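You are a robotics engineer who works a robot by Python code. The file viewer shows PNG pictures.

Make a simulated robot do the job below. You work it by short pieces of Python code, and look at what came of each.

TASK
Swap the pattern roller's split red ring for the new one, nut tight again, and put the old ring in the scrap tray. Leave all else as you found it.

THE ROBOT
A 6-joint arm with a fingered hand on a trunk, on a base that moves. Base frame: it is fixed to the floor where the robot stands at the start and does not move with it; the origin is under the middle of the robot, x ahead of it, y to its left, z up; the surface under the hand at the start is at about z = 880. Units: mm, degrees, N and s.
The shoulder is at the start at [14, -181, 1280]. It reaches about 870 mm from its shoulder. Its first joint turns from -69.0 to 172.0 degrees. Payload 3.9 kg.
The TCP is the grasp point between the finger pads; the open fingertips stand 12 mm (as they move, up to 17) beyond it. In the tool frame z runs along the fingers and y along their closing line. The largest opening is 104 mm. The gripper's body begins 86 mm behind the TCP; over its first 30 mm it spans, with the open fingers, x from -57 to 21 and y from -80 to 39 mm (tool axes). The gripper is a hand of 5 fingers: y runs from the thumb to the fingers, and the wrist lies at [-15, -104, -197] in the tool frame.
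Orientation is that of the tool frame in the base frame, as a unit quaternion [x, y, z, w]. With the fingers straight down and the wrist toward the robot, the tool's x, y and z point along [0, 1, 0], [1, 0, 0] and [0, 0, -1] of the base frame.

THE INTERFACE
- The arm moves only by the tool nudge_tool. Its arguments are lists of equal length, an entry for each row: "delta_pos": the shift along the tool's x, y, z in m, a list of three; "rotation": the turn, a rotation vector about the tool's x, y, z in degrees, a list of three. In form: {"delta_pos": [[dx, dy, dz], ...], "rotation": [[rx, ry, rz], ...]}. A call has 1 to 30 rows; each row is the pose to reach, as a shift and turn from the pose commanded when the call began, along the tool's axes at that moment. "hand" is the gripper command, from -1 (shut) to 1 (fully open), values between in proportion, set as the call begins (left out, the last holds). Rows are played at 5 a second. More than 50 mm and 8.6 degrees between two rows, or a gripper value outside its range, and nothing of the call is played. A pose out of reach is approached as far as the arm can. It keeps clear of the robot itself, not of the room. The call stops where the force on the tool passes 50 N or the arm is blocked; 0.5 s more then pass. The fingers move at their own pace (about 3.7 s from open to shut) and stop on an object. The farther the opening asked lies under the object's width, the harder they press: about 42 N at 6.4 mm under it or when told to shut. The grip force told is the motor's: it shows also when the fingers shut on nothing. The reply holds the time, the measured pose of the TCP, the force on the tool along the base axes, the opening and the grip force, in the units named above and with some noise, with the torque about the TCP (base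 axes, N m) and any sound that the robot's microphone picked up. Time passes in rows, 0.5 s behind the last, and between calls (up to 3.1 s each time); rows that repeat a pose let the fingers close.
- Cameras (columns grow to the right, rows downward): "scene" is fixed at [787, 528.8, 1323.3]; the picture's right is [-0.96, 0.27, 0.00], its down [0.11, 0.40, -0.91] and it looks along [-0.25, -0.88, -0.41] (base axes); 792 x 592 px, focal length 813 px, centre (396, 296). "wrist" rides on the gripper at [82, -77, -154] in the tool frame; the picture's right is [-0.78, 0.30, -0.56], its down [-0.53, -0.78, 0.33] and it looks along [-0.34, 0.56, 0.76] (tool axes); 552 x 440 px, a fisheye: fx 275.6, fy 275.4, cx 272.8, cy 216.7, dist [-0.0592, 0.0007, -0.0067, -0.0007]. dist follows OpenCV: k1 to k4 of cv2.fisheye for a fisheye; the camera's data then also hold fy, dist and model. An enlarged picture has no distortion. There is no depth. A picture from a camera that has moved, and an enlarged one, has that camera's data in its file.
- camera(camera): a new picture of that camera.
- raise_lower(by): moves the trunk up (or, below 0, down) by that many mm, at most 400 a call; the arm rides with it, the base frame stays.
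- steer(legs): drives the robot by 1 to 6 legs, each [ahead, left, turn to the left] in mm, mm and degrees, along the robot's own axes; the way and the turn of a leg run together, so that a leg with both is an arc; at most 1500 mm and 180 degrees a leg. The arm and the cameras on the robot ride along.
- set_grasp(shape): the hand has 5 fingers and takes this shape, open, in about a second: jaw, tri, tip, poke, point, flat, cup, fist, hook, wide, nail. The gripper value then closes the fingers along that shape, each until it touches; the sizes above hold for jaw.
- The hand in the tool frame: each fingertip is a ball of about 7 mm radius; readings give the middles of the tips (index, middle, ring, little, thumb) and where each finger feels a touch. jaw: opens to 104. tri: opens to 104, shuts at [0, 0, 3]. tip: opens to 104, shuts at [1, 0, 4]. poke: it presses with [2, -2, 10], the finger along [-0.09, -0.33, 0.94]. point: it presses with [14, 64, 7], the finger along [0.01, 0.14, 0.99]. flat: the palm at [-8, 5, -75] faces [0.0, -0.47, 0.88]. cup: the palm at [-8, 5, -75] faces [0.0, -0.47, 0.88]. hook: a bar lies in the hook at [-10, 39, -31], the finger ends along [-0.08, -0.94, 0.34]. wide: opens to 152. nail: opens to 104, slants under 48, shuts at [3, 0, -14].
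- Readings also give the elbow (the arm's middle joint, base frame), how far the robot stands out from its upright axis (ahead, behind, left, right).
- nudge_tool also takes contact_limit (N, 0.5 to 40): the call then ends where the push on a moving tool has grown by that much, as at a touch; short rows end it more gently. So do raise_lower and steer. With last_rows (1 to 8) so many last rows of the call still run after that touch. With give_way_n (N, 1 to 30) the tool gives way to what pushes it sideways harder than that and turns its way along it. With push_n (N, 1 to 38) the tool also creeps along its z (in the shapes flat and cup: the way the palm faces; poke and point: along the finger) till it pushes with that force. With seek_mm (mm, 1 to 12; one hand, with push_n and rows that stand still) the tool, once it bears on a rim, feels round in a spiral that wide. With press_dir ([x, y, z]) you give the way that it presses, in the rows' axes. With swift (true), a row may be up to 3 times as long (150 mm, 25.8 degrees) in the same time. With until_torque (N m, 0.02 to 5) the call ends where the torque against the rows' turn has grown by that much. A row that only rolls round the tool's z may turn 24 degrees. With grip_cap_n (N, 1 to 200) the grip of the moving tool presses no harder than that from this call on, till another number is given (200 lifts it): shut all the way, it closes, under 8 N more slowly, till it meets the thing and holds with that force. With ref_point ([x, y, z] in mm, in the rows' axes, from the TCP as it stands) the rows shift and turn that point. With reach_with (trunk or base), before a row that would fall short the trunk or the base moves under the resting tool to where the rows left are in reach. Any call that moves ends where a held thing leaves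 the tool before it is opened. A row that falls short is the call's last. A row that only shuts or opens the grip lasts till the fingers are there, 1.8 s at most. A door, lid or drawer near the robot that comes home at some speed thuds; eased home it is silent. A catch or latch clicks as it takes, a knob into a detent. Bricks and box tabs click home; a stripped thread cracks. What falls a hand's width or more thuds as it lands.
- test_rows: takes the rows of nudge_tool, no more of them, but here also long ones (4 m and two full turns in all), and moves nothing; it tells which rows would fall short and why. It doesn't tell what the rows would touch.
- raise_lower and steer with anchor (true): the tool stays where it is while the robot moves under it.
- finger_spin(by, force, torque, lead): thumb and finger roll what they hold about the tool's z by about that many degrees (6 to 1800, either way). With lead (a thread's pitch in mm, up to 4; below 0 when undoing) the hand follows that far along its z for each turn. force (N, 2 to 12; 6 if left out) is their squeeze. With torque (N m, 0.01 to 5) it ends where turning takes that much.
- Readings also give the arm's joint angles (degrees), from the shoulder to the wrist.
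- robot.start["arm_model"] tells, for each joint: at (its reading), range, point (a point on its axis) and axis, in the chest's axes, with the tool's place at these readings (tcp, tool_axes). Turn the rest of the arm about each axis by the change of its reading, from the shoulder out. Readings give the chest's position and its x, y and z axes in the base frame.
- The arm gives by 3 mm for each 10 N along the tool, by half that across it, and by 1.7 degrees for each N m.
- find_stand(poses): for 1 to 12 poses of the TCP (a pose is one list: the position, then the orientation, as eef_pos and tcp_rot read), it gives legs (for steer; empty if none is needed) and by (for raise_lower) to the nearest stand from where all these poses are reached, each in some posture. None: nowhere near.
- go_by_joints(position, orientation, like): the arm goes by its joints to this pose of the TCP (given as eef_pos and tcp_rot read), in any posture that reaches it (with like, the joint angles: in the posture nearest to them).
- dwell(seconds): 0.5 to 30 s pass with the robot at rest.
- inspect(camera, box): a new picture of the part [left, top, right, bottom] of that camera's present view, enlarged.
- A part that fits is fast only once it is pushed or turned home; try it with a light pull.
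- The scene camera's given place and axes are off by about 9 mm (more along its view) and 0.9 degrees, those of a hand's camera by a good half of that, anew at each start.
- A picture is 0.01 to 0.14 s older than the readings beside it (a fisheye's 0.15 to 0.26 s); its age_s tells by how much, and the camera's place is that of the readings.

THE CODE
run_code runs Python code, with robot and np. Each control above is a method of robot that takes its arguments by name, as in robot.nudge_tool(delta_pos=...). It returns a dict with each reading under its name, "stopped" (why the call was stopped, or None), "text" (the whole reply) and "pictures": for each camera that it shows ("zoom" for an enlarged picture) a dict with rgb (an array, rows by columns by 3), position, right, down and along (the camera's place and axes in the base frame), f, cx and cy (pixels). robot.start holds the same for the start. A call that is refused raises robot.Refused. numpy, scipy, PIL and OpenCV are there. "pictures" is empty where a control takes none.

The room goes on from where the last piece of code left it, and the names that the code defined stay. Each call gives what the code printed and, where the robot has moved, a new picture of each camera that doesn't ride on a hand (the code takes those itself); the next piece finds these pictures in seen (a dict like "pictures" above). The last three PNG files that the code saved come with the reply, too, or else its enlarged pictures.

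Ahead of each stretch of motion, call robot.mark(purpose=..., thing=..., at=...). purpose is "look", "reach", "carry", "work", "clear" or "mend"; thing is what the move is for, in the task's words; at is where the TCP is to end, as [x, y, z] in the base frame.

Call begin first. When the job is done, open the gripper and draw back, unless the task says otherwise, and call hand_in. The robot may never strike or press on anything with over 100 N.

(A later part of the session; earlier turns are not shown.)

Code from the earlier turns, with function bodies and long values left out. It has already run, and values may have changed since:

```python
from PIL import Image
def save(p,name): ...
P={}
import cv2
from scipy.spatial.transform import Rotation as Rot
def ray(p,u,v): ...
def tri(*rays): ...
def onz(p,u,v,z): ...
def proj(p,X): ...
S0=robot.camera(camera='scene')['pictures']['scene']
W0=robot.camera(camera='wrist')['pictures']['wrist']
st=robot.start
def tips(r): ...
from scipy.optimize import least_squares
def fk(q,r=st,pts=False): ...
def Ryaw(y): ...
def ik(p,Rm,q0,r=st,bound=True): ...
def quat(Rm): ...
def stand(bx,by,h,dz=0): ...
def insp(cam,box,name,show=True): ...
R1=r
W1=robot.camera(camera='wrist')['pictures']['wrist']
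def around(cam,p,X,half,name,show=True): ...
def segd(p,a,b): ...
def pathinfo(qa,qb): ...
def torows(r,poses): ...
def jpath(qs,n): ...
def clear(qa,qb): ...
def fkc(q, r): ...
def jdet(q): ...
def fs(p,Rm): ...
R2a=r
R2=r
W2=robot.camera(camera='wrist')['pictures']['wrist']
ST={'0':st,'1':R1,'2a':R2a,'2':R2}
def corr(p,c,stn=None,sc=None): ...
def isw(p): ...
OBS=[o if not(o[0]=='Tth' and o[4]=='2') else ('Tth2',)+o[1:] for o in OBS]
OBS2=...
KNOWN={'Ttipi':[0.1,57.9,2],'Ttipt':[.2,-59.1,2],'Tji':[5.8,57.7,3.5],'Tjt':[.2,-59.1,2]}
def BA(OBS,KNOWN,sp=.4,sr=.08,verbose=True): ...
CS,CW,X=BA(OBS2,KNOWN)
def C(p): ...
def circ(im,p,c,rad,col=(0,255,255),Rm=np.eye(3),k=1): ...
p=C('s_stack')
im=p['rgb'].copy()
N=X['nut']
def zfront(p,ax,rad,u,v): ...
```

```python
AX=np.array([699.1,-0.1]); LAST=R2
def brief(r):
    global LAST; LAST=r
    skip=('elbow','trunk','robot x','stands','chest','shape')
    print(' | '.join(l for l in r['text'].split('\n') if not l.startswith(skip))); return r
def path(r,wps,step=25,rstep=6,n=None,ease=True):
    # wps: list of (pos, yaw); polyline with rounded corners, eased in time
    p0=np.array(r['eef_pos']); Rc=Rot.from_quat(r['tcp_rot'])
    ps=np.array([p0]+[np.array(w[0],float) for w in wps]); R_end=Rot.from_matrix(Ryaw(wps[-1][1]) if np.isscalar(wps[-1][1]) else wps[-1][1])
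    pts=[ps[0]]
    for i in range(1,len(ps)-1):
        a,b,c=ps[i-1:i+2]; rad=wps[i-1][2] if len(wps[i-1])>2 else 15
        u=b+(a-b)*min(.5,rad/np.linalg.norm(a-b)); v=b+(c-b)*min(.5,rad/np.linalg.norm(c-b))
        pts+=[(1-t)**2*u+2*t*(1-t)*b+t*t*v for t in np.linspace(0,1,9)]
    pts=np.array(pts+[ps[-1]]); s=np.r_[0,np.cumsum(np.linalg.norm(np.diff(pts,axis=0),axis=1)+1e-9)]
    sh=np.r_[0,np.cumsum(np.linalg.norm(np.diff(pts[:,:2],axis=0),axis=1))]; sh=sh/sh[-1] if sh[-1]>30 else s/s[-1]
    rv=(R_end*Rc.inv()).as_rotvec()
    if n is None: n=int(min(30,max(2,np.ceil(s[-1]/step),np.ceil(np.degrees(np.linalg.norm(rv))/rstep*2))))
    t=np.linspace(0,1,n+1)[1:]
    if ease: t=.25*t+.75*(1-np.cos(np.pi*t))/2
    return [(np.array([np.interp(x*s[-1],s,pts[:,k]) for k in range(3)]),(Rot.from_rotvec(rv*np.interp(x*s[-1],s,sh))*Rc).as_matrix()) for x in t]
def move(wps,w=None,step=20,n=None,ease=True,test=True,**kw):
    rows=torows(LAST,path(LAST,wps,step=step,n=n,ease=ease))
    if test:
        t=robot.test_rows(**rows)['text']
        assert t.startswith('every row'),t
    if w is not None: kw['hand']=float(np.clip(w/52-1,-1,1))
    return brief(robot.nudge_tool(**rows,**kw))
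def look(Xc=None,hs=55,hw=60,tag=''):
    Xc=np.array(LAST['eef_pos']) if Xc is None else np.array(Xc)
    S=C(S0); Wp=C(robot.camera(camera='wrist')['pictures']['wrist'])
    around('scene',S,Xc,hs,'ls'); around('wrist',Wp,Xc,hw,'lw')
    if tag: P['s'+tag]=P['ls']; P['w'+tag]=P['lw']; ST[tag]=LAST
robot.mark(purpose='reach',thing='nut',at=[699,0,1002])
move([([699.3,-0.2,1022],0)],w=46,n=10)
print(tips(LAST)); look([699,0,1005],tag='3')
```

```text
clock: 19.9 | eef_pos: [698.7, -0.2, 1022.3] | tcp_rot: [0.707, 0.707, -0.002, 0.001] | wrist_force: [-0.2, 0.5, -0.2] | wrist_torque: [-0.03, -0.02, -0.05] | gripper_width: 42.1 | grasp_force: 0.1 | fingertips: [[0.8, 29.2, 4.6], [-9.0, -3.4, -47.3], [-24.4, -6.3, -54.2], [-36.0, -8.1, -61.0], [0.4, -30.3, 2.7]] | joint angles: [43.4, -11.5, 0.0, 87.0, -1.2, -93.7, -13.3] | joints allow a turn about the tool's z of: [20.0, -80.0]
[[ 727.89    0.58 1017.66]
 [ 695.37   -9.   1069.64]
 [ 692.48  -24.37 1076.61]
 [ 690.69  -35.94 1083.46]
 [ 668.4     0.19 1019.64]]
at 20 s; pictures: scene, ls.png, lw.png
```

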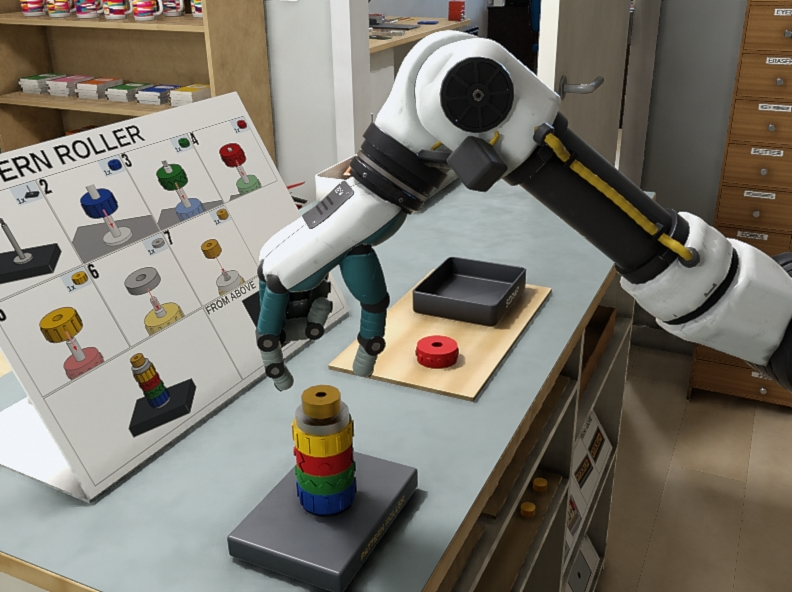

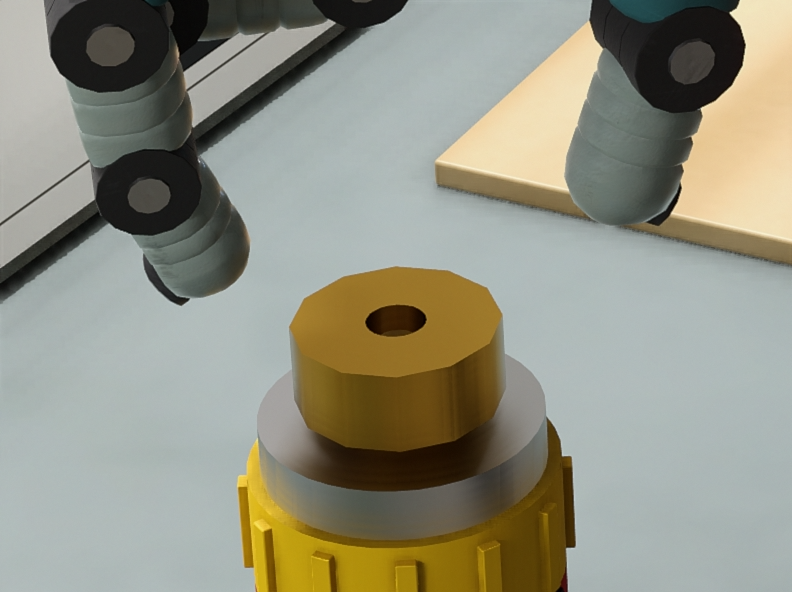

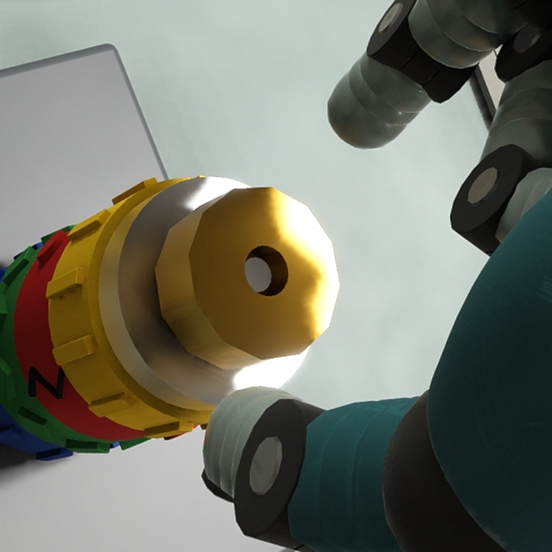

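```python
print('nut',tri(ray(C('s3'),396,320.5),ray(C('w3'),266.5,271)))
print('index',tri(ray(C('s3'),202,250),ray(C('w3'),363,113)),tips(LAST)[0])
print('thumb',tri(ray(C('s3'),622,169),ray(C('w3'),252,436)),tips(LAST)[4])
for t in tips(LAST)[[0,4]]: print(proj(C('s3'),t),proj(C('w3'),t))
print('stud top',[ (z,proj(C('w3'),[699.1,-.1,z])) for z in (998,997,996,995)])
```

```text
nut (array([ 698.66,   -0.9 , 1000.08]), [0.5602688199599363, 0.5602688199599083])
index (array([ 725.17,   -0.1 , 1016.7 ]), [0.557832271552768, 0.5578322715528422]) [ 727.89    0.58 1017.66]
thumb (array([ 665.98,    2.05, 1020.44]), [0.5025770108886758, 0.5025770108886782]) [ 668.4     0.19 1019.64]
[185.74 252.51] [370.45  95.03]
[605.46 172.4 ] [268.1  423.91]
stud top [(998, array([260.06, 267.34])), (997, array([257.03, 268.53])), (996, array([254.03, 269.72])), (995, array([251.04, 270.9 ]))]
at 20 s; pictures: none, as the robot has not moved
```

```python
print(robot.camera(camera='wrist').keys())
r=brief(robot.dwell(seconds=0.5)); print(tips(r)[[0,4]])
def camtool(p,r): return Rot.from_quat(r['tcp_rot']).inv().apply(np.array(p['position'])-r['eef_pos'])
print(camtool(P['w3'],r),camtool(W2,R2),camtool(W1,R1),camtool(W0,st))
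```

```text
dict_keys(['stopped', 'text', 'taken', 'pictures'])
clock: 20.4 | eef_pos: [698.7, -0.1, 1022.2] | tcp_rot: [0.707, 0.707, -0.003, 0.001] | wrist_force: [0.9, 0.4, -0.2] | mean force: [0.19, 0.29, 0.0] | wrist_torque: [0.01, -0.03, 0.02] | gripper_width: 42.1 | grasp_force: 0.1 | fingertips: [[0.8, 29.2, 4.6], [-9.0, -3.4, -47.3], [-24.4, -6.3, -54.2], [-36.0, -8.1, -61.0], [0.4, -30.3, 2.7]] | joint angles: [43.4, -11.5, 0.0, 87.0, -1.2, -93.6, -13.3]
[[ 727.89    0.67 1017.51]
 [ 668.39    0.28 1019.58]]
[  80.33  -79.94 -154.33] [  81.24  -77.16 -155.39] [  80.52  -77.27 -153.48] [  81.65  -76.47 -154.56]
at 20 s; pictures: scene
```

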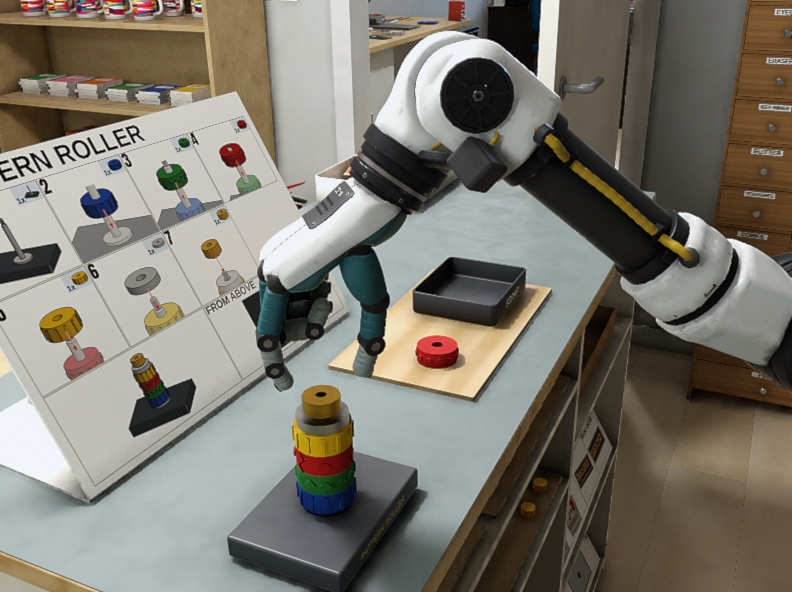

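```python
def camA(p):
    A=np.array([p['right'],p['down'],p['along']]).T; return Rot.from_matrix(A)
prs={'0':(W0,st),'1':(W1,R1),'2':(W2,R2),'3':(P['w3'],ST['3'])}
rel=[Rot.from_quat(r['tcp_rot']).inv()*camA(p) for p,r in prs.values()]
RREL=Rot.concatenate(rel).mean(); print([np.round((RREL.inv()*x).as_rotvec(degrees=True),2) for x in rel])
TREL=np.mean([camtool(p,r) for p,r in prs.values()],axis=0); print(TREL)
def truepose(p):
    Rt=camA(p)*RREL.inv(); return {'eef_pos':np.array(p['position'])-Rt.apply(TREL),'tcp_rot':Rt.as_quat()}
ST={k:truepose(p) for k,(p,r) in prs.items()}; ST['2a']=ST['2']
for k,(p,r) in prs.items(): print(k,ST[k]['eef_pos'],r['eef_pos'])
OBS3=[o for o in OBS2 if o[4]!='2a']+[('nut','w3',266.5,271,'3'),('Tk','s3',202,250,'3'),('Tk','w3',363,113,'3'),('Tl','s3',622,169,'3'),('Tl','w3',252,436,'3')]
KNOWN.update(Tk=[0.8,29.2,4.6],Tl=[0.4,-30.3,2.7])
CS,CW,X=BA(OBS3,KNOWN,sp=.08,sr=.015)
```

```text
[array([-0.01, -0.02, -0.02]), array([ 0.01, -0.08, -0.09]), array([-0.05,  0.06,  0.02]), array([0.05, 0.04, 0.09])]
[  81.02  -77.65 -154.41]
0 [ 505.64  -51.74 1087.7 ] [504.5, -52.4, 1087.6]
1 [ 617.54   98.78 1086.96] [617.3, 99.2, 1088.0]
2 [ 699.31   10.21 1080.65] [698.9, 10.2, 1079.6]
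3 [ 696.79   -0.55 1022.19] [698.7, -0.2, 1022.3]
scene [-6.91 -1.51  1.04 -0.15  0.55  0.96] [0.81 0.89 0.98 0.08 0.07 0.08]
wrist [-1.98  5.39  7.24 -0.48 -0.07  0.4 ] [0.42 0.44 0.49 0.07 0.08 0.06] cost 82.62979967951308
Ti1 [ 14.64  52.05 -12.42] [0.47 0.35 0.45]
Ti2 [ 16.86  43.46 -36.47] [0.45 0.36 0.45]
Tj1 [  9.62  54.04 -12.33] [0.36 0.38 0.45]
Tj2 [ 13.55  46.12 -36.6 ] [0.36 0.39 0.43]
Tji [ 6.39 57.49  3.27] [0.51 0.42 0.47]
Tjt [  0.27 -60.17   1.47] [0.55 0.44 0.51]
Tk [ 0.96 28.78  5.03] [0.48 0.4  0.48]
Tl [  1.83 -30.56   2.44] [0.47 0.38 0.49]
Tth [ 11.02 -54.02 -19.84] [0.49 0.36 0.53]
Tth2 [ 10.95 -54.23 -18.85] [0.4  0.33 0.49]
Ttipi [ 0.44 57.79  2.48] [0.42 0.45 0.49]
Ttipt [  0.41 -59.82   1.94] [0.43 0.35 0.55]
bA [ 519.32 -133.22  886.21] [0.57 0.83 0.74]
bB [ 644.85 -248.52  883.54] [0.56 1.56 1.32]
bC [ 320.64 -357.17  884.77] [1.1  2.2  1.87]
new [ 527.05 -222.89  903.2 ] [0.69 1.39 1.04]
nut [ 699.05    0.33 1001.04] [0.31 0.38 0.46]
pc [882.5  -90.85 891.35] [0.52 0.62 0.87]
pd [ 913.29 -122.36  965.35] [0.57 0.82 0.84]
q1 [ 704.04 -271.71  893.7 ] [0.56 1.83 1.41]
q2 [ 635.49 -340.28  893.15] [0.66 2.45 1.67]
q3 [ 659.67 -366.46  951.67] [0.61 2.62 1.54]
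q4 [ 596.95 -376.85  889.56] [0.78 2.94 1.89]
q5 [ 627.4  -406.97  964.82] [0.68 3.24 1.69]
at 20 s; pictures: none, as the robot has not moved
```

```python
AX=np.array([699.05,0.2])
def now(v=True):
    t=truepose(robot.camera(camera='wrist')['pictures']['wrist'])
    Rm=Rot.from_quat(t['tcp_rot']).as_matrix()
    if v: print('pose by cam',t['eef_pos'],'yaw',round(np.degrees(np.arctan2(Rm[1,1],Rm[0,1])),2),'z axis lean',np.degrees(Rm[:2,2]))
    return t
def move(wps,w=None,step=20,n=None,ease=True,test=True,hold=0,**kw):
    t=now(False); ps=path(t,wps,step=step,n=n,ease=ease); rows=torows(t,ps+[ps[-1]]*hold)
    if test:
        tx=robot.test_rows(**rows)['text']
        assert tx.startswith('every row'),tx
    if w is not None: kw['hand']=float(np.clip(w/52-1,-1,1))
    r=brief(robot.nudge_tool(**rows,**kw)); now(); return r
robot.mark(purpose='reach',thing='nut',at=[699,0,1000])
move([([699.05,-0.4,999.8],0)],n=5,contact_limit=6)
look([699,0,997],tag='4')
```

```text
clock: 22.0 | eef_pos: [699.5, 0.8, 1000.9] | tcp_rot: [0.707, 0.707, 0.001, -0.002] | wrist_force: [0.4, -0.2, 0.2] | wrist_torque: [0.0, 0.03, -0.03] | gripper_width: 42.1 | grasp_force: 0.1 | fingertips: [[0.8, 29.2, 4.6], [-9.0, -3.4, -47.3], [-24.4, -6.3, -54.2], [-36.0, -8.1, -61.0], [0.4, -30.3, 2.7]] | joint angles: [41.8, -11.2, 0.0, 85.4, -0.5, -90.5, -13.3] | joints allow a turn about the tool's z of: [20.0, -80.0]
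pose by cam [ 700.88   -1.41 1001.54] yaw -0.1 z axis lean [0.03 0.2 ]
at 22 s; pictures: scene, ls.png, lw.png
```

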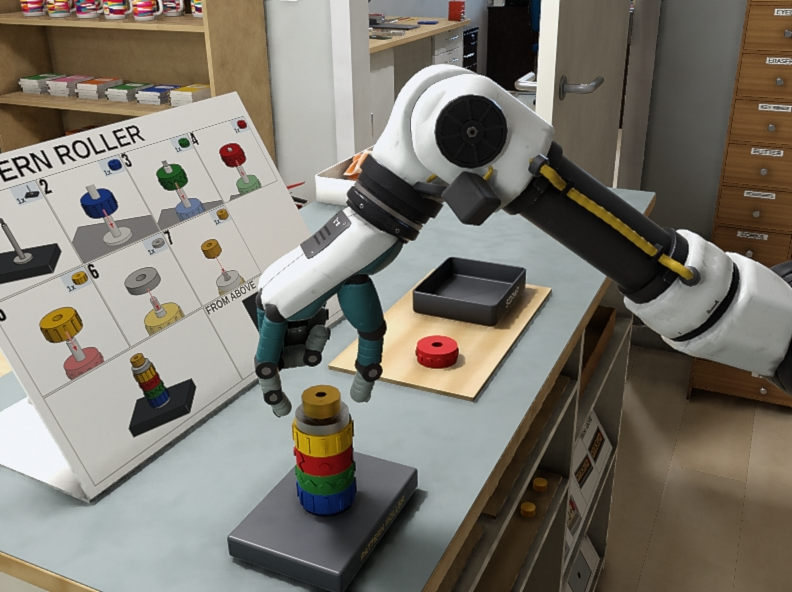

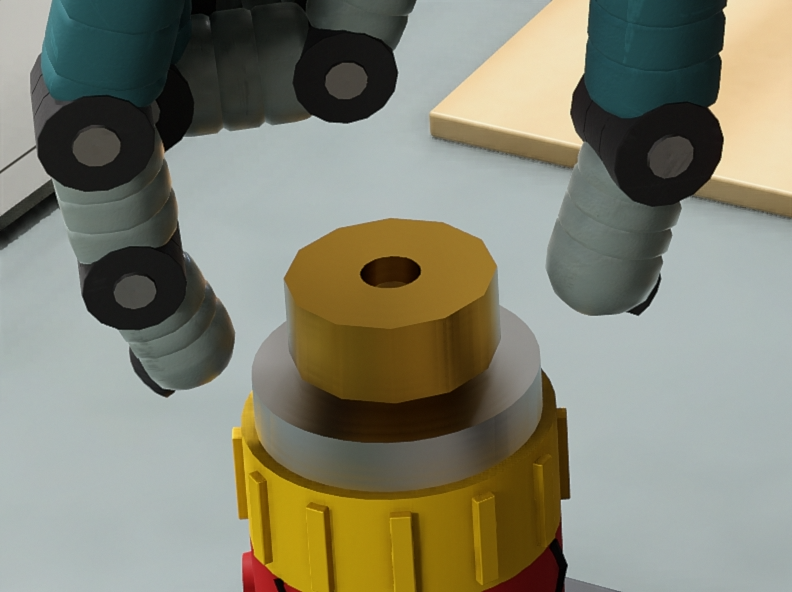

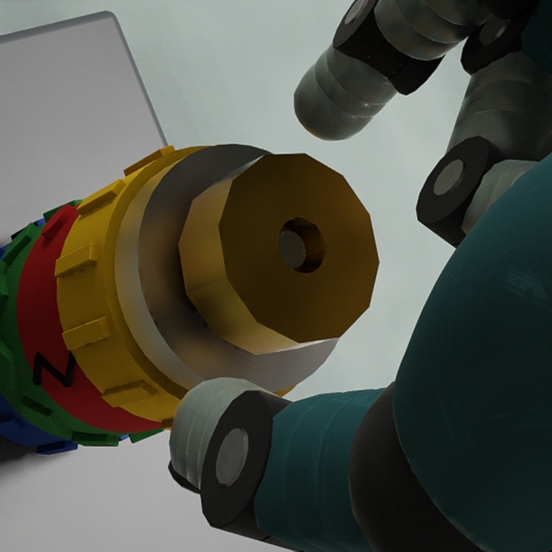

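```python
def WT(p):
    # wrist picture expressed in the tool frame
    if isinstance(p,str): p=P[p]
    A=RREL.as_matrix(); o=dict(p); o.update(position=TREL,right=A[:,0],down=A[:,1],along=A[:,2]); return corr(o,CW)
def handpos(Rm,sobs,wobs):
    rs=[]
    for pn,u,v,tp in sobs:
        o,d=ray(C(pn),u,v); rs.append((o-Rm@np.array(tp),d))
    for pn,u,v,wp in wobs:
        o,d=ray(WT(pn),u,v); rs.append((np.array(wp)-Rm@o,Rm@d))
    return tri(*rs)
NUT=X['nut']
for k,s,w,rd in [('3',[(202,250),(622,169)],(266.5,271),[0.707,0.707,-0.002,0.001]),('4',[(187,342),(603,260)],(301.5,244.5),LAST['tcp_rot'])]:
    for Rm in [Rot.from_quat(rd).as_matrix(),Rot.from_quat(truepose(P['w'+k])['tcp_rot']).as_matrix()]:
        print(k,handpos(Rm,[('s'+k,*s[0],[0.8,29.2,4.6]),('s'+k,*s[1],[0.4,-30.3,2.7])],[('w'+k,*w,NUT)]))
for i in range(3): now()
```

```text
3 (array([ 696.84,    0.35, 1022.84]), [0.34682554806136756, 0.42789782977380836, 0.678608905628977])
3 (array([ 696.83,    0.33, 1022.82]), [0.39351552564829156, 0.40785783892813365, 0.6670982235640023])
4 (array([ 699.38,   -0.43, 1000.1 ]), [0.24163969602634425, 0.4899947297485754, 0.48400096019021754])
4 (array([ 699.38,   -0.42, 1000.11]), [0.3010184559425311, 0.4617279846736774, 0.4881191365225952])
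pose by cam [ 700.88   -1.41 1001.54] yaw -0.1 z axis lean [0.03 0.2 ]
pose by cam [ 700.88   -1.41 1001.54] yaw -0.1 z axis lean [0.03 0.2 ]
pose by cam [ 700.88   -1.41 1001.54] yaw -0.1 z axis lean [0.03 0.2 ]
at 22 s; pictures: none, as the robot has not moved
```

```python
robot.mark(purpose='work',thing='nut',at=[699,0,1002])
r=brief(robot.finger_spin(by=-360,force=10,lead=-1.5)); now()
look([699,0,997],tag='5')
```

```text
clock: 73.3 | eef_pos: [700.8, 1.1, 1002.1] | tcp_rot: [0.257, 0.966, -0.004, -0.005] | wrist_force: [0.5, -1.0, 0.2] | mean force: [-0.26, -0.06, -0.15] | wrist_torque: [0.02, -0.01, -0.02] | gripper_width: 30.0 | grasp_force: 0.0 | fingertips: [[0.1, 21.4, 3.4], [-8.5, -2.3, -52.3], [-24.7, -6.6, -59.3], [-35.9, -8.8, -64.3], [0.1, -23.8, 3.0]] | joint angles: [57.8, -0.9, 0.0, 60.7, 36.3, -105.3, -63.5] | fingers rolled: -360.0 | strokes: 6
pose by cam [ 700.73    0.86 1001.41] yaw 60.3 z axis lean [-0.67 -0.24]
at 73 s; pictures: scene, ls.png, lw.png
```

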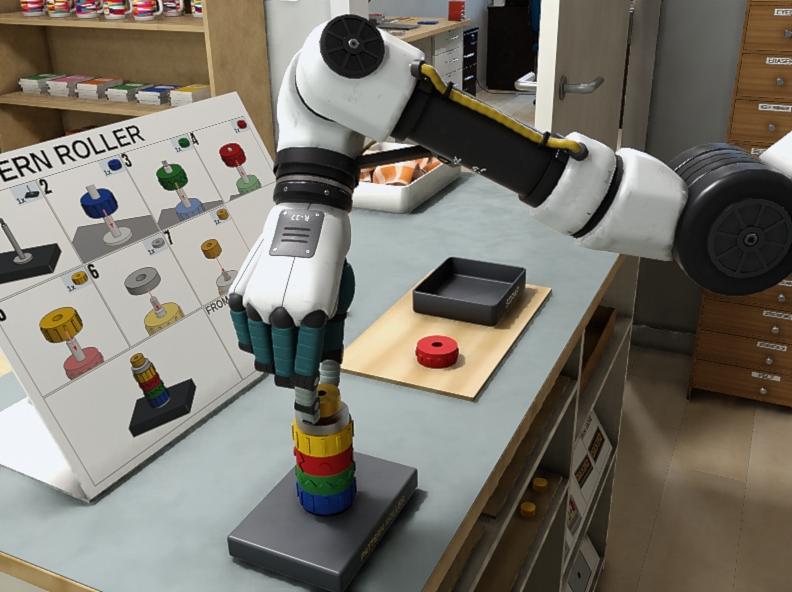

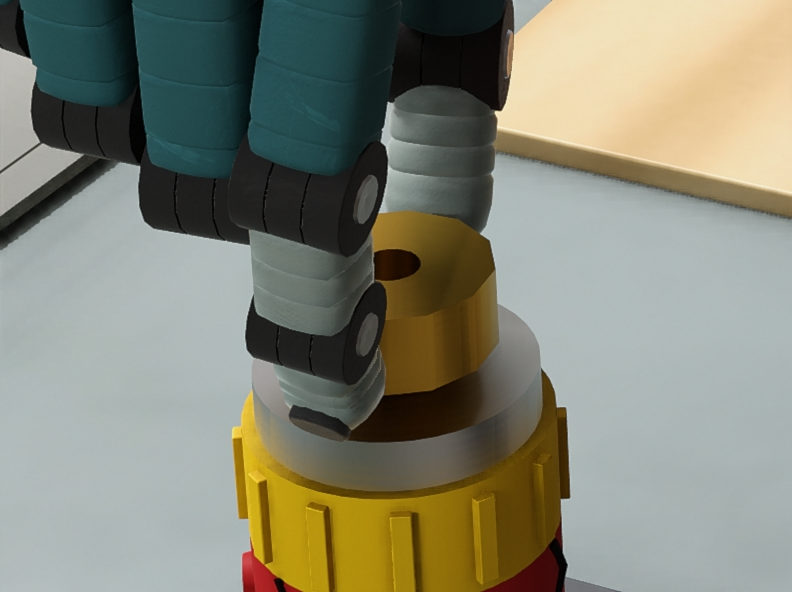

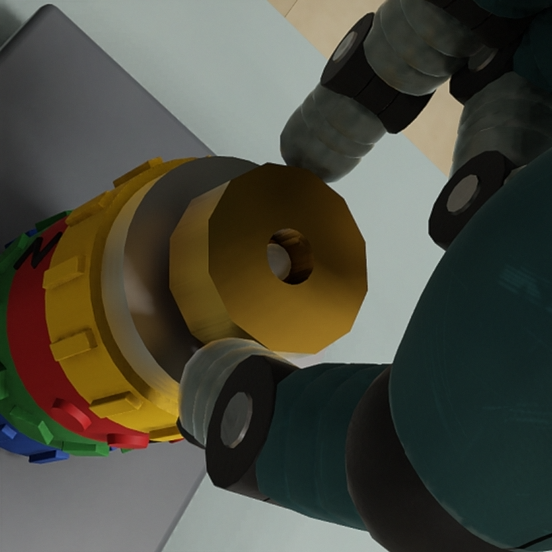

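```python
print(r['text'])
def zaxis(pn,u,v,ax=None):
    ax=AX if ax is None else ax
    x,e=tri(ray(C(pn),u,v),(np.array([ax[0],ax[1],0.]),np.array([0,0,1.]))); return round(x[2],2),round(2*e[0],2)
print(zaxis('s4',390.5,271.5),zaxis('s5',390,264.5))
def intool(pn,u,v,z): return onz(WT(pn),u,v,z)
print('nut in tool',intool('w4',301.5,244.5,-1),intool('w5',290,256,-0.6))
```

```text
clock: 73.3
eef_pos: [700.8, 1.1, 1002.1]
tcp_rot: [0.257, 0.966, -0.004, -0.005]
wrist_force: [0.5, -1.0, 0.2]
mean force: [-0.26, -0.06, -0.15]
wrist_torque: [0.02, -0.01, -0.02]
gripper_width: 30.0
grasp_force: 0.0
shape: tip
fingertips: [[0.1, 21.4, 3.4], [-8.5, -2.3, -52.3], [-24.7, -6.6, -59.3], [-35.9, -8.8, -64.3], [0.1, -23.8, 3.0]]
joint angles: [57.8, -0.9, 0.0, 60.7, 36.3, -105.3, -63.5]
elbow: [391.7, 46.0, 1122.7]
trunk travel left (down, up): [-382.0, 75.0]
robot x, y, heading: [152.7, 301.2, -17.9]
stands out: [682.0, 286.0, 290.0, 284.0]
chest position: [129.5, 308.1, 1279.0]
chest axes: [[0.9521, -0.3051, -0.0183], [0.3052, 0.9523, 0.0019], [0.0169, -0.0074, 0.9998]]
fingers rolled: -360.0
strokes: 6
(np.float64(1001.11), 0.37) (np.float64(1002.25), 0.38)
nut in tool [ 1.21 -0.81 -1.  ] [ 1.68 -2.16 -0.6 ]
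at 73 s; pictures: none, as the robot has not moved
```

```python
robot.mark(purpose='work',thing='nut',at=[699,0,1008])
ang=[0,4,16,32,48,57,60]
r=brief(robot.nudge_tool(delta_pos=[[0,0,0]]*len(ang),rotation=[[0,0,a] for a in ang],hand=37/52-1)); now()
look([699,0,997],tag='6')
```

```text
clock: 75.4 | eef_pos: [700.3, 1.3, 1002.2] | tcp_rot: [0.705, 0.71, -0.004, -0.002] | wrist_force: [-0.5, -0.5, 0.1] | wrist_torque: [0.01, -0.01, -0.03] | gripper_width: 35.7 | grasp_force: 0.0 | fingertips: [[-0.2, 25.2, 3.7], [-8.6, -3.9, -47.4], [-25.2, -6.4, -56.0], [-36.0, -8.0, -61.8], [-0.8, -26.1, 3.0]] | joint angles: [42.2, -11.5, 0.0, 85.0, -0.9, -91.0, -13.7] | joints allow a turn about the tool's z of: [10.0, -80.0]
pose by cam [ 700.23    0.72 1001.7 ] yaw 0.42 z axis lean [-0.38 -0.09]
at 75 s; pictures: scene, ls.png, lw.png
```

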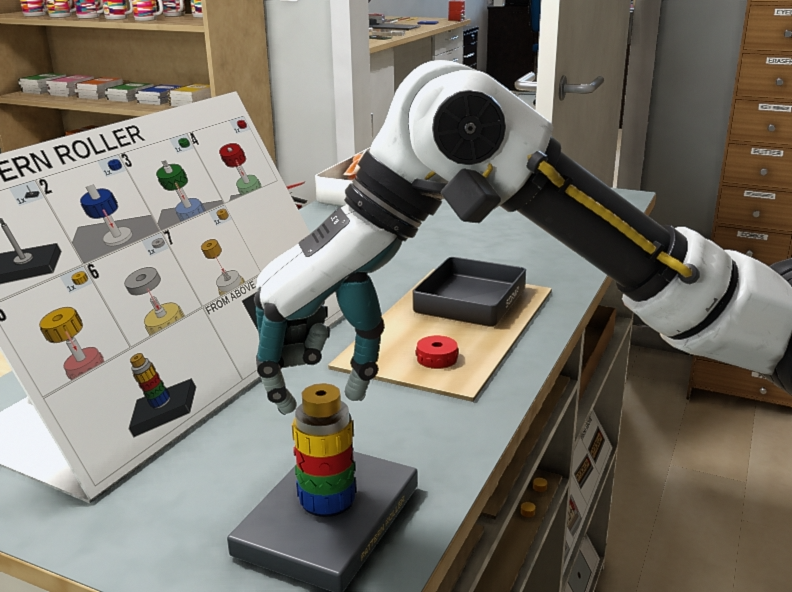

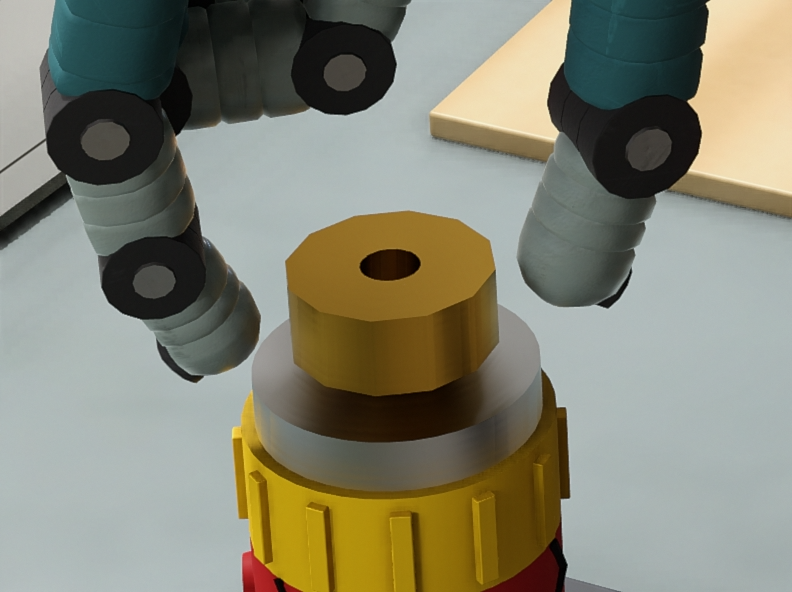

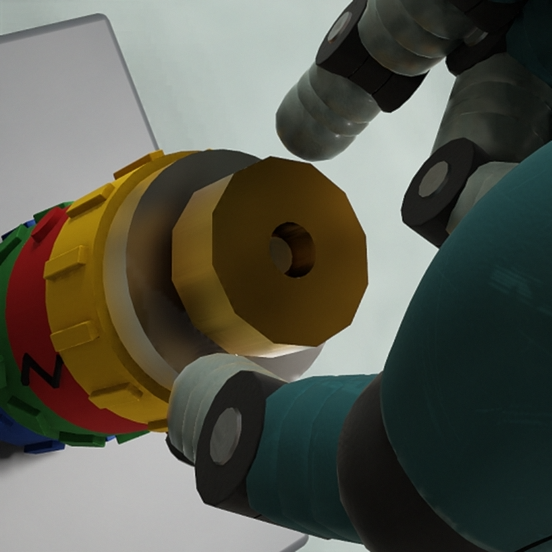

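```python
print(intool('w6',293,250,-0.6),handpos(Rot.from_quat(LAST['tcp_rot']).as_matrix(),[('s6',213,328,[-.2,25.2,3.7]),('s6',574,251,[-.8,-26.1,3])],[('w6',293,250,[699.05,.3,1002.2])]))
robot.mark(purpose='work',thing='nut',at=[699,0,1008])
r=brief(robot.finger_spin(by=-1800,force=6,lead=-1.25)); now()
look([699,0,1000],tag='7')
```

```text
[-0.27 -0.82 -0.6 ] (array([ 699.48,    1.  , 1001.83]), [0.7620104352217864, 0.6965162078628852, 0.3163215905637674])
clock: 138.5 | eef_pos: [700.4, 1.2, 1004.2] | tcp_rot: [0.253, 0.967, -0.007, -0.007] | wrist_force: [1.0, 0.5, 0.4] | mean force: [-0.08, 0.06, 0.31] | wrist_torque: [0.01, -0.02, 0.02] | gripper_width: 36.0 | grasp_force: 0.0 | fingertips: [[0.1, 25.0, 4.1], [-7.8, -3.9, -48.7], [-24.0, -6.2, -58.3], [-36.7, -7.8, -64.4], [-0.5, -24.8, 3.1]] | joint angles: [58.1, -1.0, 0.0, 60.4, 36.1, -105.7, -63.8] | fingers rolled: -300.0 | strokes: 7
pose by cam [ 700.32    1.06 1004.49] yaw 60.71 z axis lean [-0.82 -0.52]
at 138 s; pictures: scene, ls.png, lw.png
```

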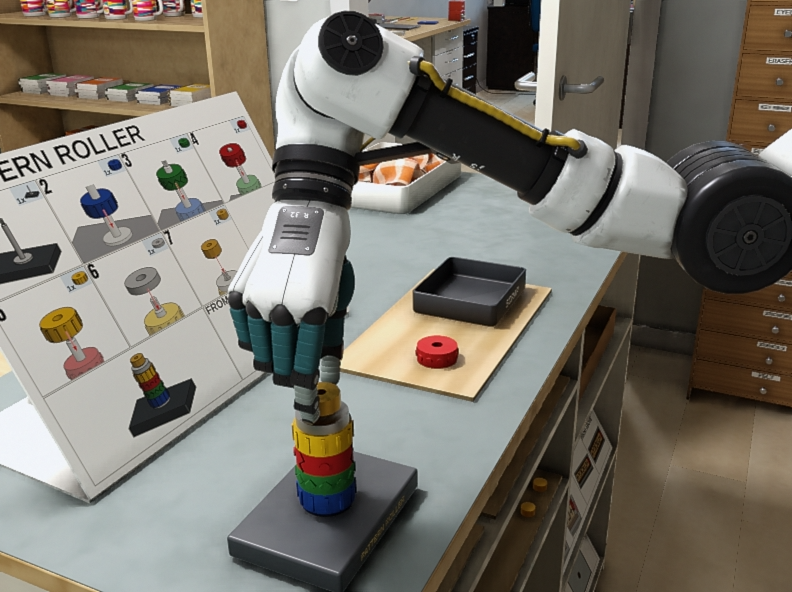

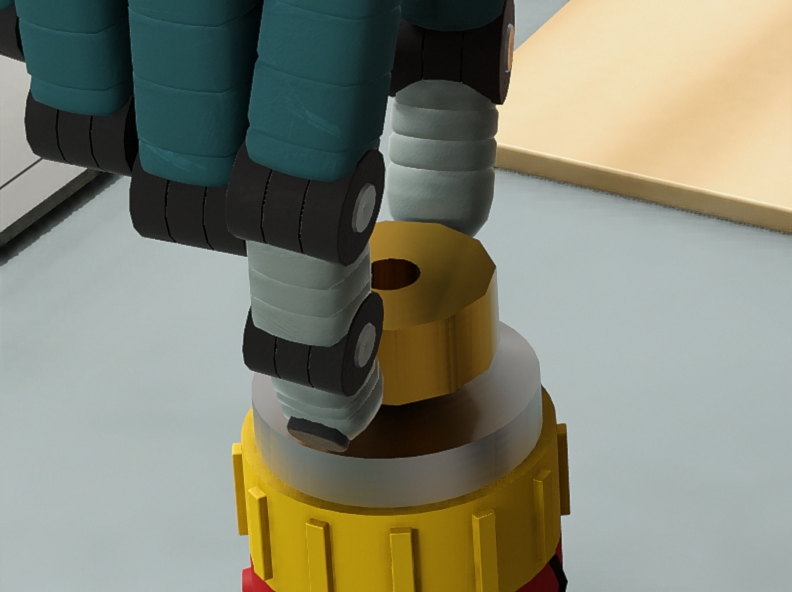

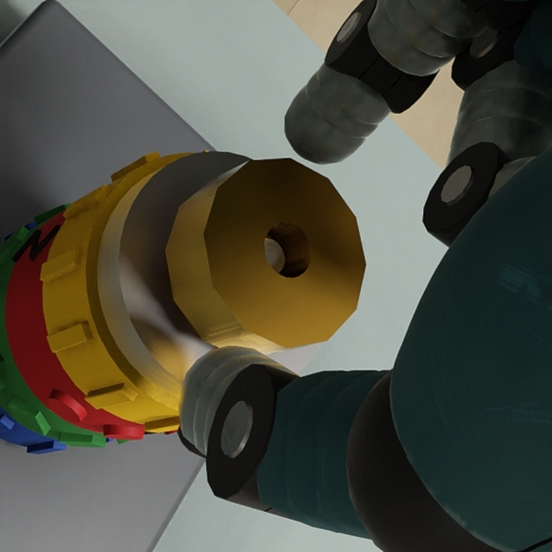

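```python
print(r['stopped']); print({k:v for k,v in r.items() if k not in('text','pictures')})
print(zaxis('s7',390,274.5), intool('w7',287,250,0.5))
```

```text
None
{'stopped': None, 'clock': 138.5, 'eef_pos': [700.4, 1.2, 1004.2], 'tcp_rot': [0.253, 0.967, -0.007, -0.007], 'wrist_force': [1.0, 0.5, 0.4], 'mean force': [-0.08, 0.06, 0.31], 'wrist_torque': [0.01, -0.02, 0.02], 'gripper_width': 36.0, 'grasp_force': 0.0, 'shape': 'tip', 'fingertips': [[0.1, 25.0, 4.1], [-7.8, -3.9, -48.7], [-24.0, -6.2, -58.3], [-36.7, -7.8, -64.4], [-0.5, -24.8, 3.1]], 'joint angles': [58.1, -1.0, 0.0, 60.4, 36.1, -105.7, -63.8], 'elbow': [391.4, 43.6, 1128.2], 'trunk travel left (down, up)': [-382.0, 75.0], 'robot x, y, heading': [152.7, 301.2, -17.9], 'stands out': [682.0, 286.0, 290.0, 284.0], 'chest position': [128.9, 308.1, 1278.8], 'chest axes': [[0.9521, -0.3051, -0.0183], [0.3052, 0.9523, 0.0019], [0.0169, -0.0074, 0.9998]], 'fingers rolled': -300.0, 'strokes': 7}
(np.float64(1003.25), 0.33) [ 1.72 -1.7   0.5 ]
at 138 s; pictures: none, as the robot has not moved
```

```python
def est():
    t=now(False); return {'eef_pos':(t['eef_pos']+np.array(LAST['eef_pos']))/2,'tcp_rot':Rot.from_quat([t['tcp_rot'],LAST['tcp_rot']]).mean().as_quat()}
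def setcmd(p,Rm):
    global CMD; CMD={'eef_pos':np.array(p,float),'tcp_rot':quat(Rm)}
def yawof(c):
    Rm=Rot.from_quat(c['tcp_rot']).as_matrix(); return np.degrees(np.arctan2(Rm[1,1],Rm[0,1]))
def short(r):
    global LAST; LAST=r
    ex={k:v for k,v in r.items() if k not in('text','pictures','stopped','clock','eef_pos','tcp_rot','wrist_force','wrist_torque','gripper_width','grasp_force','shape','fingertips','joint angles','elbow','trunk travel left (down, up)','robot x, y, heading','stands out','chest position','chest axes') and not k.startswith('joints allow')}
    Rm=Rot.from_quat(r['tcp_rot']).as_matrix()
    print(r['clock'],r['stopped'],r['eef_pos'],'yaw %.1f'%yawof(r),'lean',np.degrees(Rm[:2,2]),'F',r['wrist_force'],'T',r['wrist_torque'],'w',r['gripper_width'],'g',r['grasp_force'],'tips',r['fingertips'][0],r['fingertips'][1] if r['shape']!='tip' else '',r['fingertips'][4],ex); return r
def play(ps,w=None,test=False,**kw):
    rows=torows(CMD,ps)
    if test:
        tx=robot.test_rows(**rows)['text']; assert tx.startswith('every row'),tx
    if w is not None: kw['hand']=float(np.clip(w/52-1,-1,1))
    r=short(robot.nudge_tool(**rows,**kw)); setcmd(*ps[-1]); return r
def sweep(a,b,n):
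    t=np.linspace(0,1,n+1)[1:]; return a+(b-a)*(.5*t+.5*(1-np.cos(np.pi*t))/2)
CMD=est(); print(CMD)
p0=CMD['eef_pos'].copy(); Rc=Rot.from_quat(CMD['tcp_rot']); y0=yawof(CMD)
pN=np.array([699.6,0.4,1002.1]); rv=(Rot.from_matrix(Ryaw(-5))*Rc.inv()).as_rotvec()
ps=[(p0,Rc.as_matrix())]+[(p0+(pN-p0)*t,(Rot.from_rotvec(rv*t)*Rc).as_matrix()) for t in np.linspace(0,1,9)[1:]]
robot.mark(purpose='work',thing='nut',at=[699,0,1008])
play(ps,w=37,test=True)
ps=[(pN,Ryaw(-5))]+[(pN,Ryaw(y)) for y in sweep(-5,75,8)]
play(ps,w=0,grip_cap_n=10,test=True)
look([699,0,1000],tag='8')
```

```text
{'eef_pos': array([ 700.36,    1.13, 1004.35]), 'tcp_rot': array([-0.25, -0.97,  0.01,  0.01])}
140.8 None [700.0, -0.3, 1001.8] yaw -4.9 lean [ 0.16 -0.01] F [0.3, 0.9, 0.0] T [0.01, 0.05, -0.01] w 38.0 g 0.1 tips [-0.3, 26.0, 3.9]  [0.0, -26.3, 3.2] {}
143.8 None [700.6, -0.1, 1001.1] yaw 74.9 lean [-0.08  0.24] F [0.9, -0.6, 0.7] T [0.0, 0.02, -0.01] w 24.9 g 10.2 tips [0.1, 20.0, 4.2]  [1.5, -19.1, 2.3] {'touch': [[-0.3, 15.4, 4.0], None, None, None, [0.8, -13.5, 3.2]]}
at 144 s; pictures: scene, ls.png, lw.png
```

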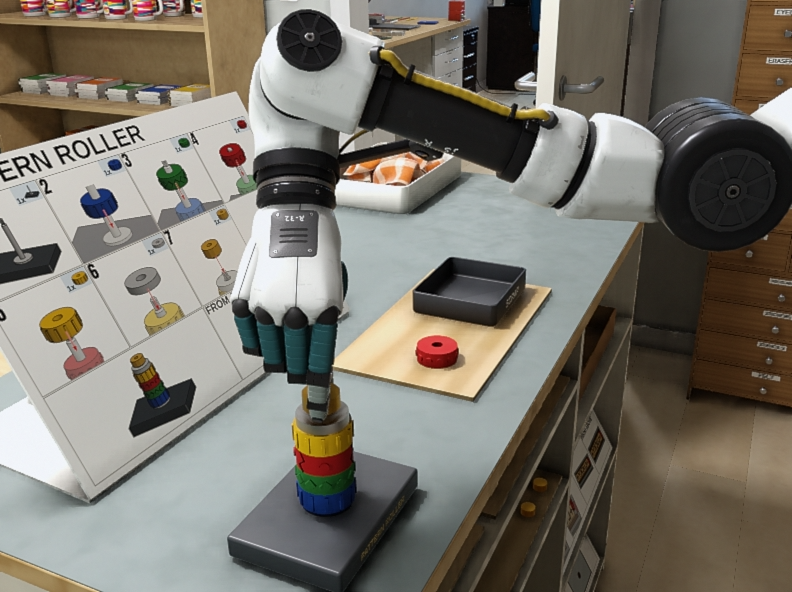

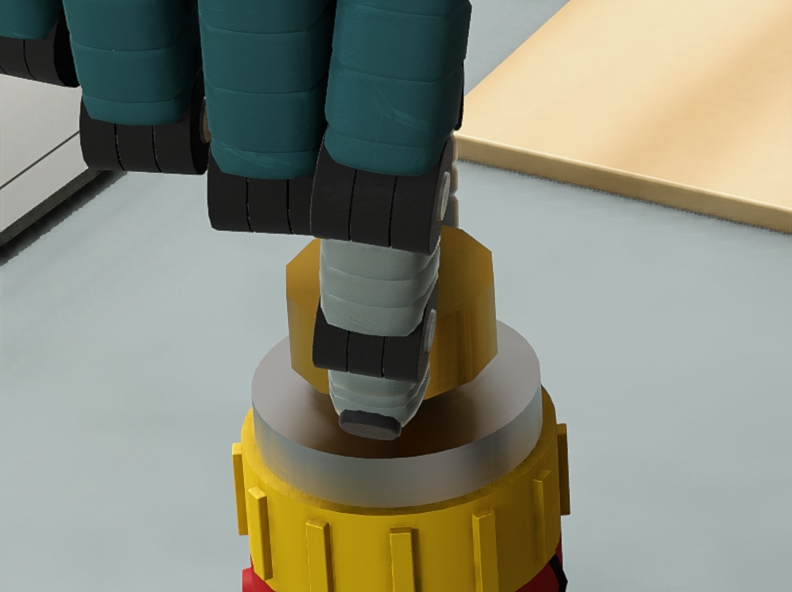

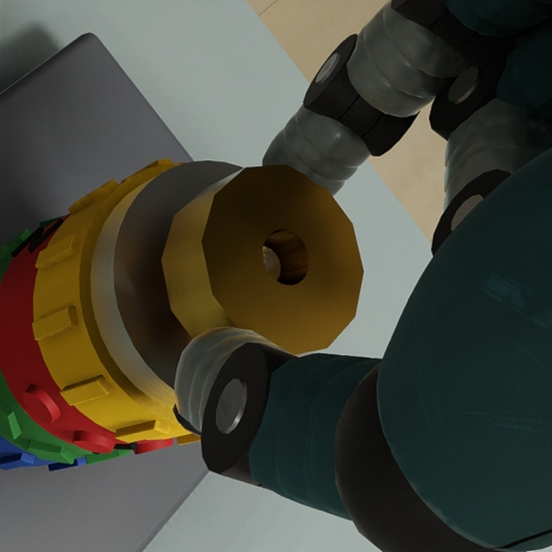

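```python
def nut_top(zg,show=False):
    p=C(around('scene',C(S0),[AX[0],AX[1],1000],55,'nt',show)); im=p['rgb'].astype(float); u=proj(p,[AX[0],AX[1],zg])
    g=cv2.GaussianBlur(im[...,0],(0,0),1.0); x0,y0=int(u[0])-50,int(u[1])-32
    sub=g[y0:y0+64,x0:x0+100]; bg=np.median(np.r_[sub[0],sub[-1],sub[:,0],sub[:,-1]])
    m=(sub<bg*.75).astype(np.uint8); m=cv2.morphologyEx(m,cv2.MORPH_CLOSE,np.ones((3,15),np.uint8))
    cs,_=cv2.findContours(m,cv2.RETR_EXTERNAL,cv2.CHAIN_APPROX_NONE); c=cv2.convexHull(max(cs,key=cv2.contourArea)); mm=cv2.moments(c)
    cu,cv_=x0+mm['m10']/mm['m00'],y0+mm['m01']/mm['m00']
    z,e=zaxis('nt',cu,cv_); return float(z),e,mm['m00']
zN=1003.5; HIST=[1003.25]
def back(z,a=75,b=-5):
    p0=CMD['eef_pos'].copy(); p1=np.array([pN[0],pN[1],z]); ys=sweep(a,b,6)
    return play([(p0,Ryaw(a))]+[(p0+(p1-p0)*(i+1)/6,Ryaw(y)) for i,y in enumerate(ys)],w=37)
def turn(dz,a=-5,b=75,n=8,cap=10,**kw):
    p0=CMD['eef_pos'].copy()
    return play([(p0,Ryaw(a))]+[(p0+[0,0,dz*(y-a)/(b-a)],Ryaw(y)) for y in sweep(a,b,n)],w=0,grip_cap_n=cap,**kw)
robot.mark(purpose='work',thing='nut',at=[699,0,1008])
for i in range(6):
    r=back(zN-1.2)
    if r['stopped']: break
    z,e,a=nut_top(zN); print('   NUT',z,e,a); HIST.append(z)
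    if abs(z-zN)>.6 or e>1 or (len(HIST)>2 and HIST[-1]-HIST[-3]<.25): break
    r=turn(.28); zN=z+.28
    if r['stopped']: break
look([699,0,1000])
```

```text
146.2 None [699.7, -0.1, 1001.8] yaw -4.9 lean [ 0.32 -0.01] F [0.3, 0.1, 0.4] T [0.01, 0.01, 0.02] w 36.8 g 0.0 tips [0.3, 25.8, 4.2]  [-0.6, -27.1, 3.5] {}
   NUT 1003.59 0.45 1516.0
149.3 None [699.6, 1.0, 1002.1] yaw 75.1 lean [-0.1   0.13] F [1.4, 1.3, -0.4] T [0.03, -0.01, -0.06] w 24.3 g 10.6 tips [-0.2, 18.9, 3.9]  [0.7, -20.0, 3.0] {'touch': [[0.1, 14.3, 3.8], None, None, None, [0.0, -15.3, 3.1]]}
151.9 None [700.0, -2.0, 1004.0] yaw -4.9 lean [ 0.16 -0.01] F [-0.5, -0.6, -0.7] T [0.02, -0.01, 0.01] w 37.0 g 0.0 tips [-0.5, 26.8, 4.7]  [1.6, -27.7, 3.1] {}
   NUT 1003.85 0.47 1538.0
154.9 None [699.5, -0.4, 1003.6] yaw 75.1 lean [0.26 0.2 ] F [1.2, 1.2, 0.2] T [0.0, -0.02, -0.05] w 25.9 g 10.4 tips [0.2, 18.8, 3.3]  [0.0, -19.9, 2.2] {'touch': [[-0.9, 14.8, 4.2], None, None, None, [1.3, -15.1, 2.0]]}
157.4 None [699.9, -2.2, 1003.7] yaw -5.2 lean [ 0.24 -0.09] F [-0.1, -0.9, -0.3] T [-0.03, -0.01, -0.01] w 37.5 g 0.0 tips [0.0, 25.5, 3.7]  [0.1, -26.7, 3.5] {}
   NUT 1004.13 0.44 1536.0
160.5 None [700.4, 0.0, 1002.7] yaw 75.2 lean [0.03 0.23] F [2.4, 0.9, -0.2] T [-0.02, -0.01, -0.04] w 21.8 g 10.4 tips [0.5, 18.7, 4.1]  [-0.4, -20.0, 2.8] {'touch': [[-0.2, 14.5, 4.5], None, None, None, [0.3, -13.8, 3.5]]}
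163.0 None [700.1, -1.1, 1003.4] yaw -5.1 lean [-0.08 -0.08] F [-0.3, -0.5, -0.3] T [-0.01, 0.05, 0.04] w 36.3 g 0.0 tips [0.5, 25.6, 4.7]  [0.7, -27.4, 3.1] {}
   NUT 1004.4 0.46 1530.0
165.9 None [700.5, -0.0, 1003.5] yaw 75.1 lean [0.14 0.21] F [3.4, 0.3, 0.0] T [-0.02, -0.02, -0.06] w 25.2 g 10.3 tips [-0.1, 18.2, 3.8]  [-0.1, -20.8, 2.6] {'touch': [[0.9, 14.1, 3.3], None, None, None, [-1.6, -15.9, 2.4]]}
168.3 None [699.2, -0.4, 1004.4] yaw -4.9 lean [-0.07  0.25] F [-0.4, -0.1, -0.9] T [-0.02, -0.01, 0.0] w 36.2 g 0.1 tips [0.0, 24.5, 4.5]  [0.6, -26.6, 3.4] {}
   NUT 1004.7 0.46 1526.0
171.1 None [699.1, -1.5, 1004.2] yaw 75.1 lean [-0.24 -0.08] F [0.7, 0.0, 0.9] T [-0.01, 0.01, -0.04] w 24.1 g 9.8 tips [-0.1, 19.0, 3.8]  [1.3, -19.6, 3.2] {'touch': [[-0.7, 14.8, 4.2], None, None, None, [0.5, -14.1, 2.5]]}
173.8 None [699.4, -0.5, 1004.1] yaw -4.9 lean [0.33 0.15] F [-1.0, 0.0, -0.7] T [0.01, 0.02, 0.0] w 36.2 g 0.1 tips [-0.1, 25.9, 3.6]  [-0.6, -27.5, 3.4] {}
   NUT 1004.93 0.45 1528.5
176.7 None [700.1, 0.1, 1004.6] yaw 74.9 lean [0.02 0.11] F [2.8, 1.7, 0.8] T [0.02, 0.01, -0.02] w 22.1 g 10.1 tips [-0.1, 18.7, 4.0]  [0.2, -20.2, 3.0] {'touch': [[0.4, 14.0, 3.5], None, None, None, [-0.2, -14.8, 2.6]]}
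at 177 s; pictures: scene, ls.png, lw.png
```

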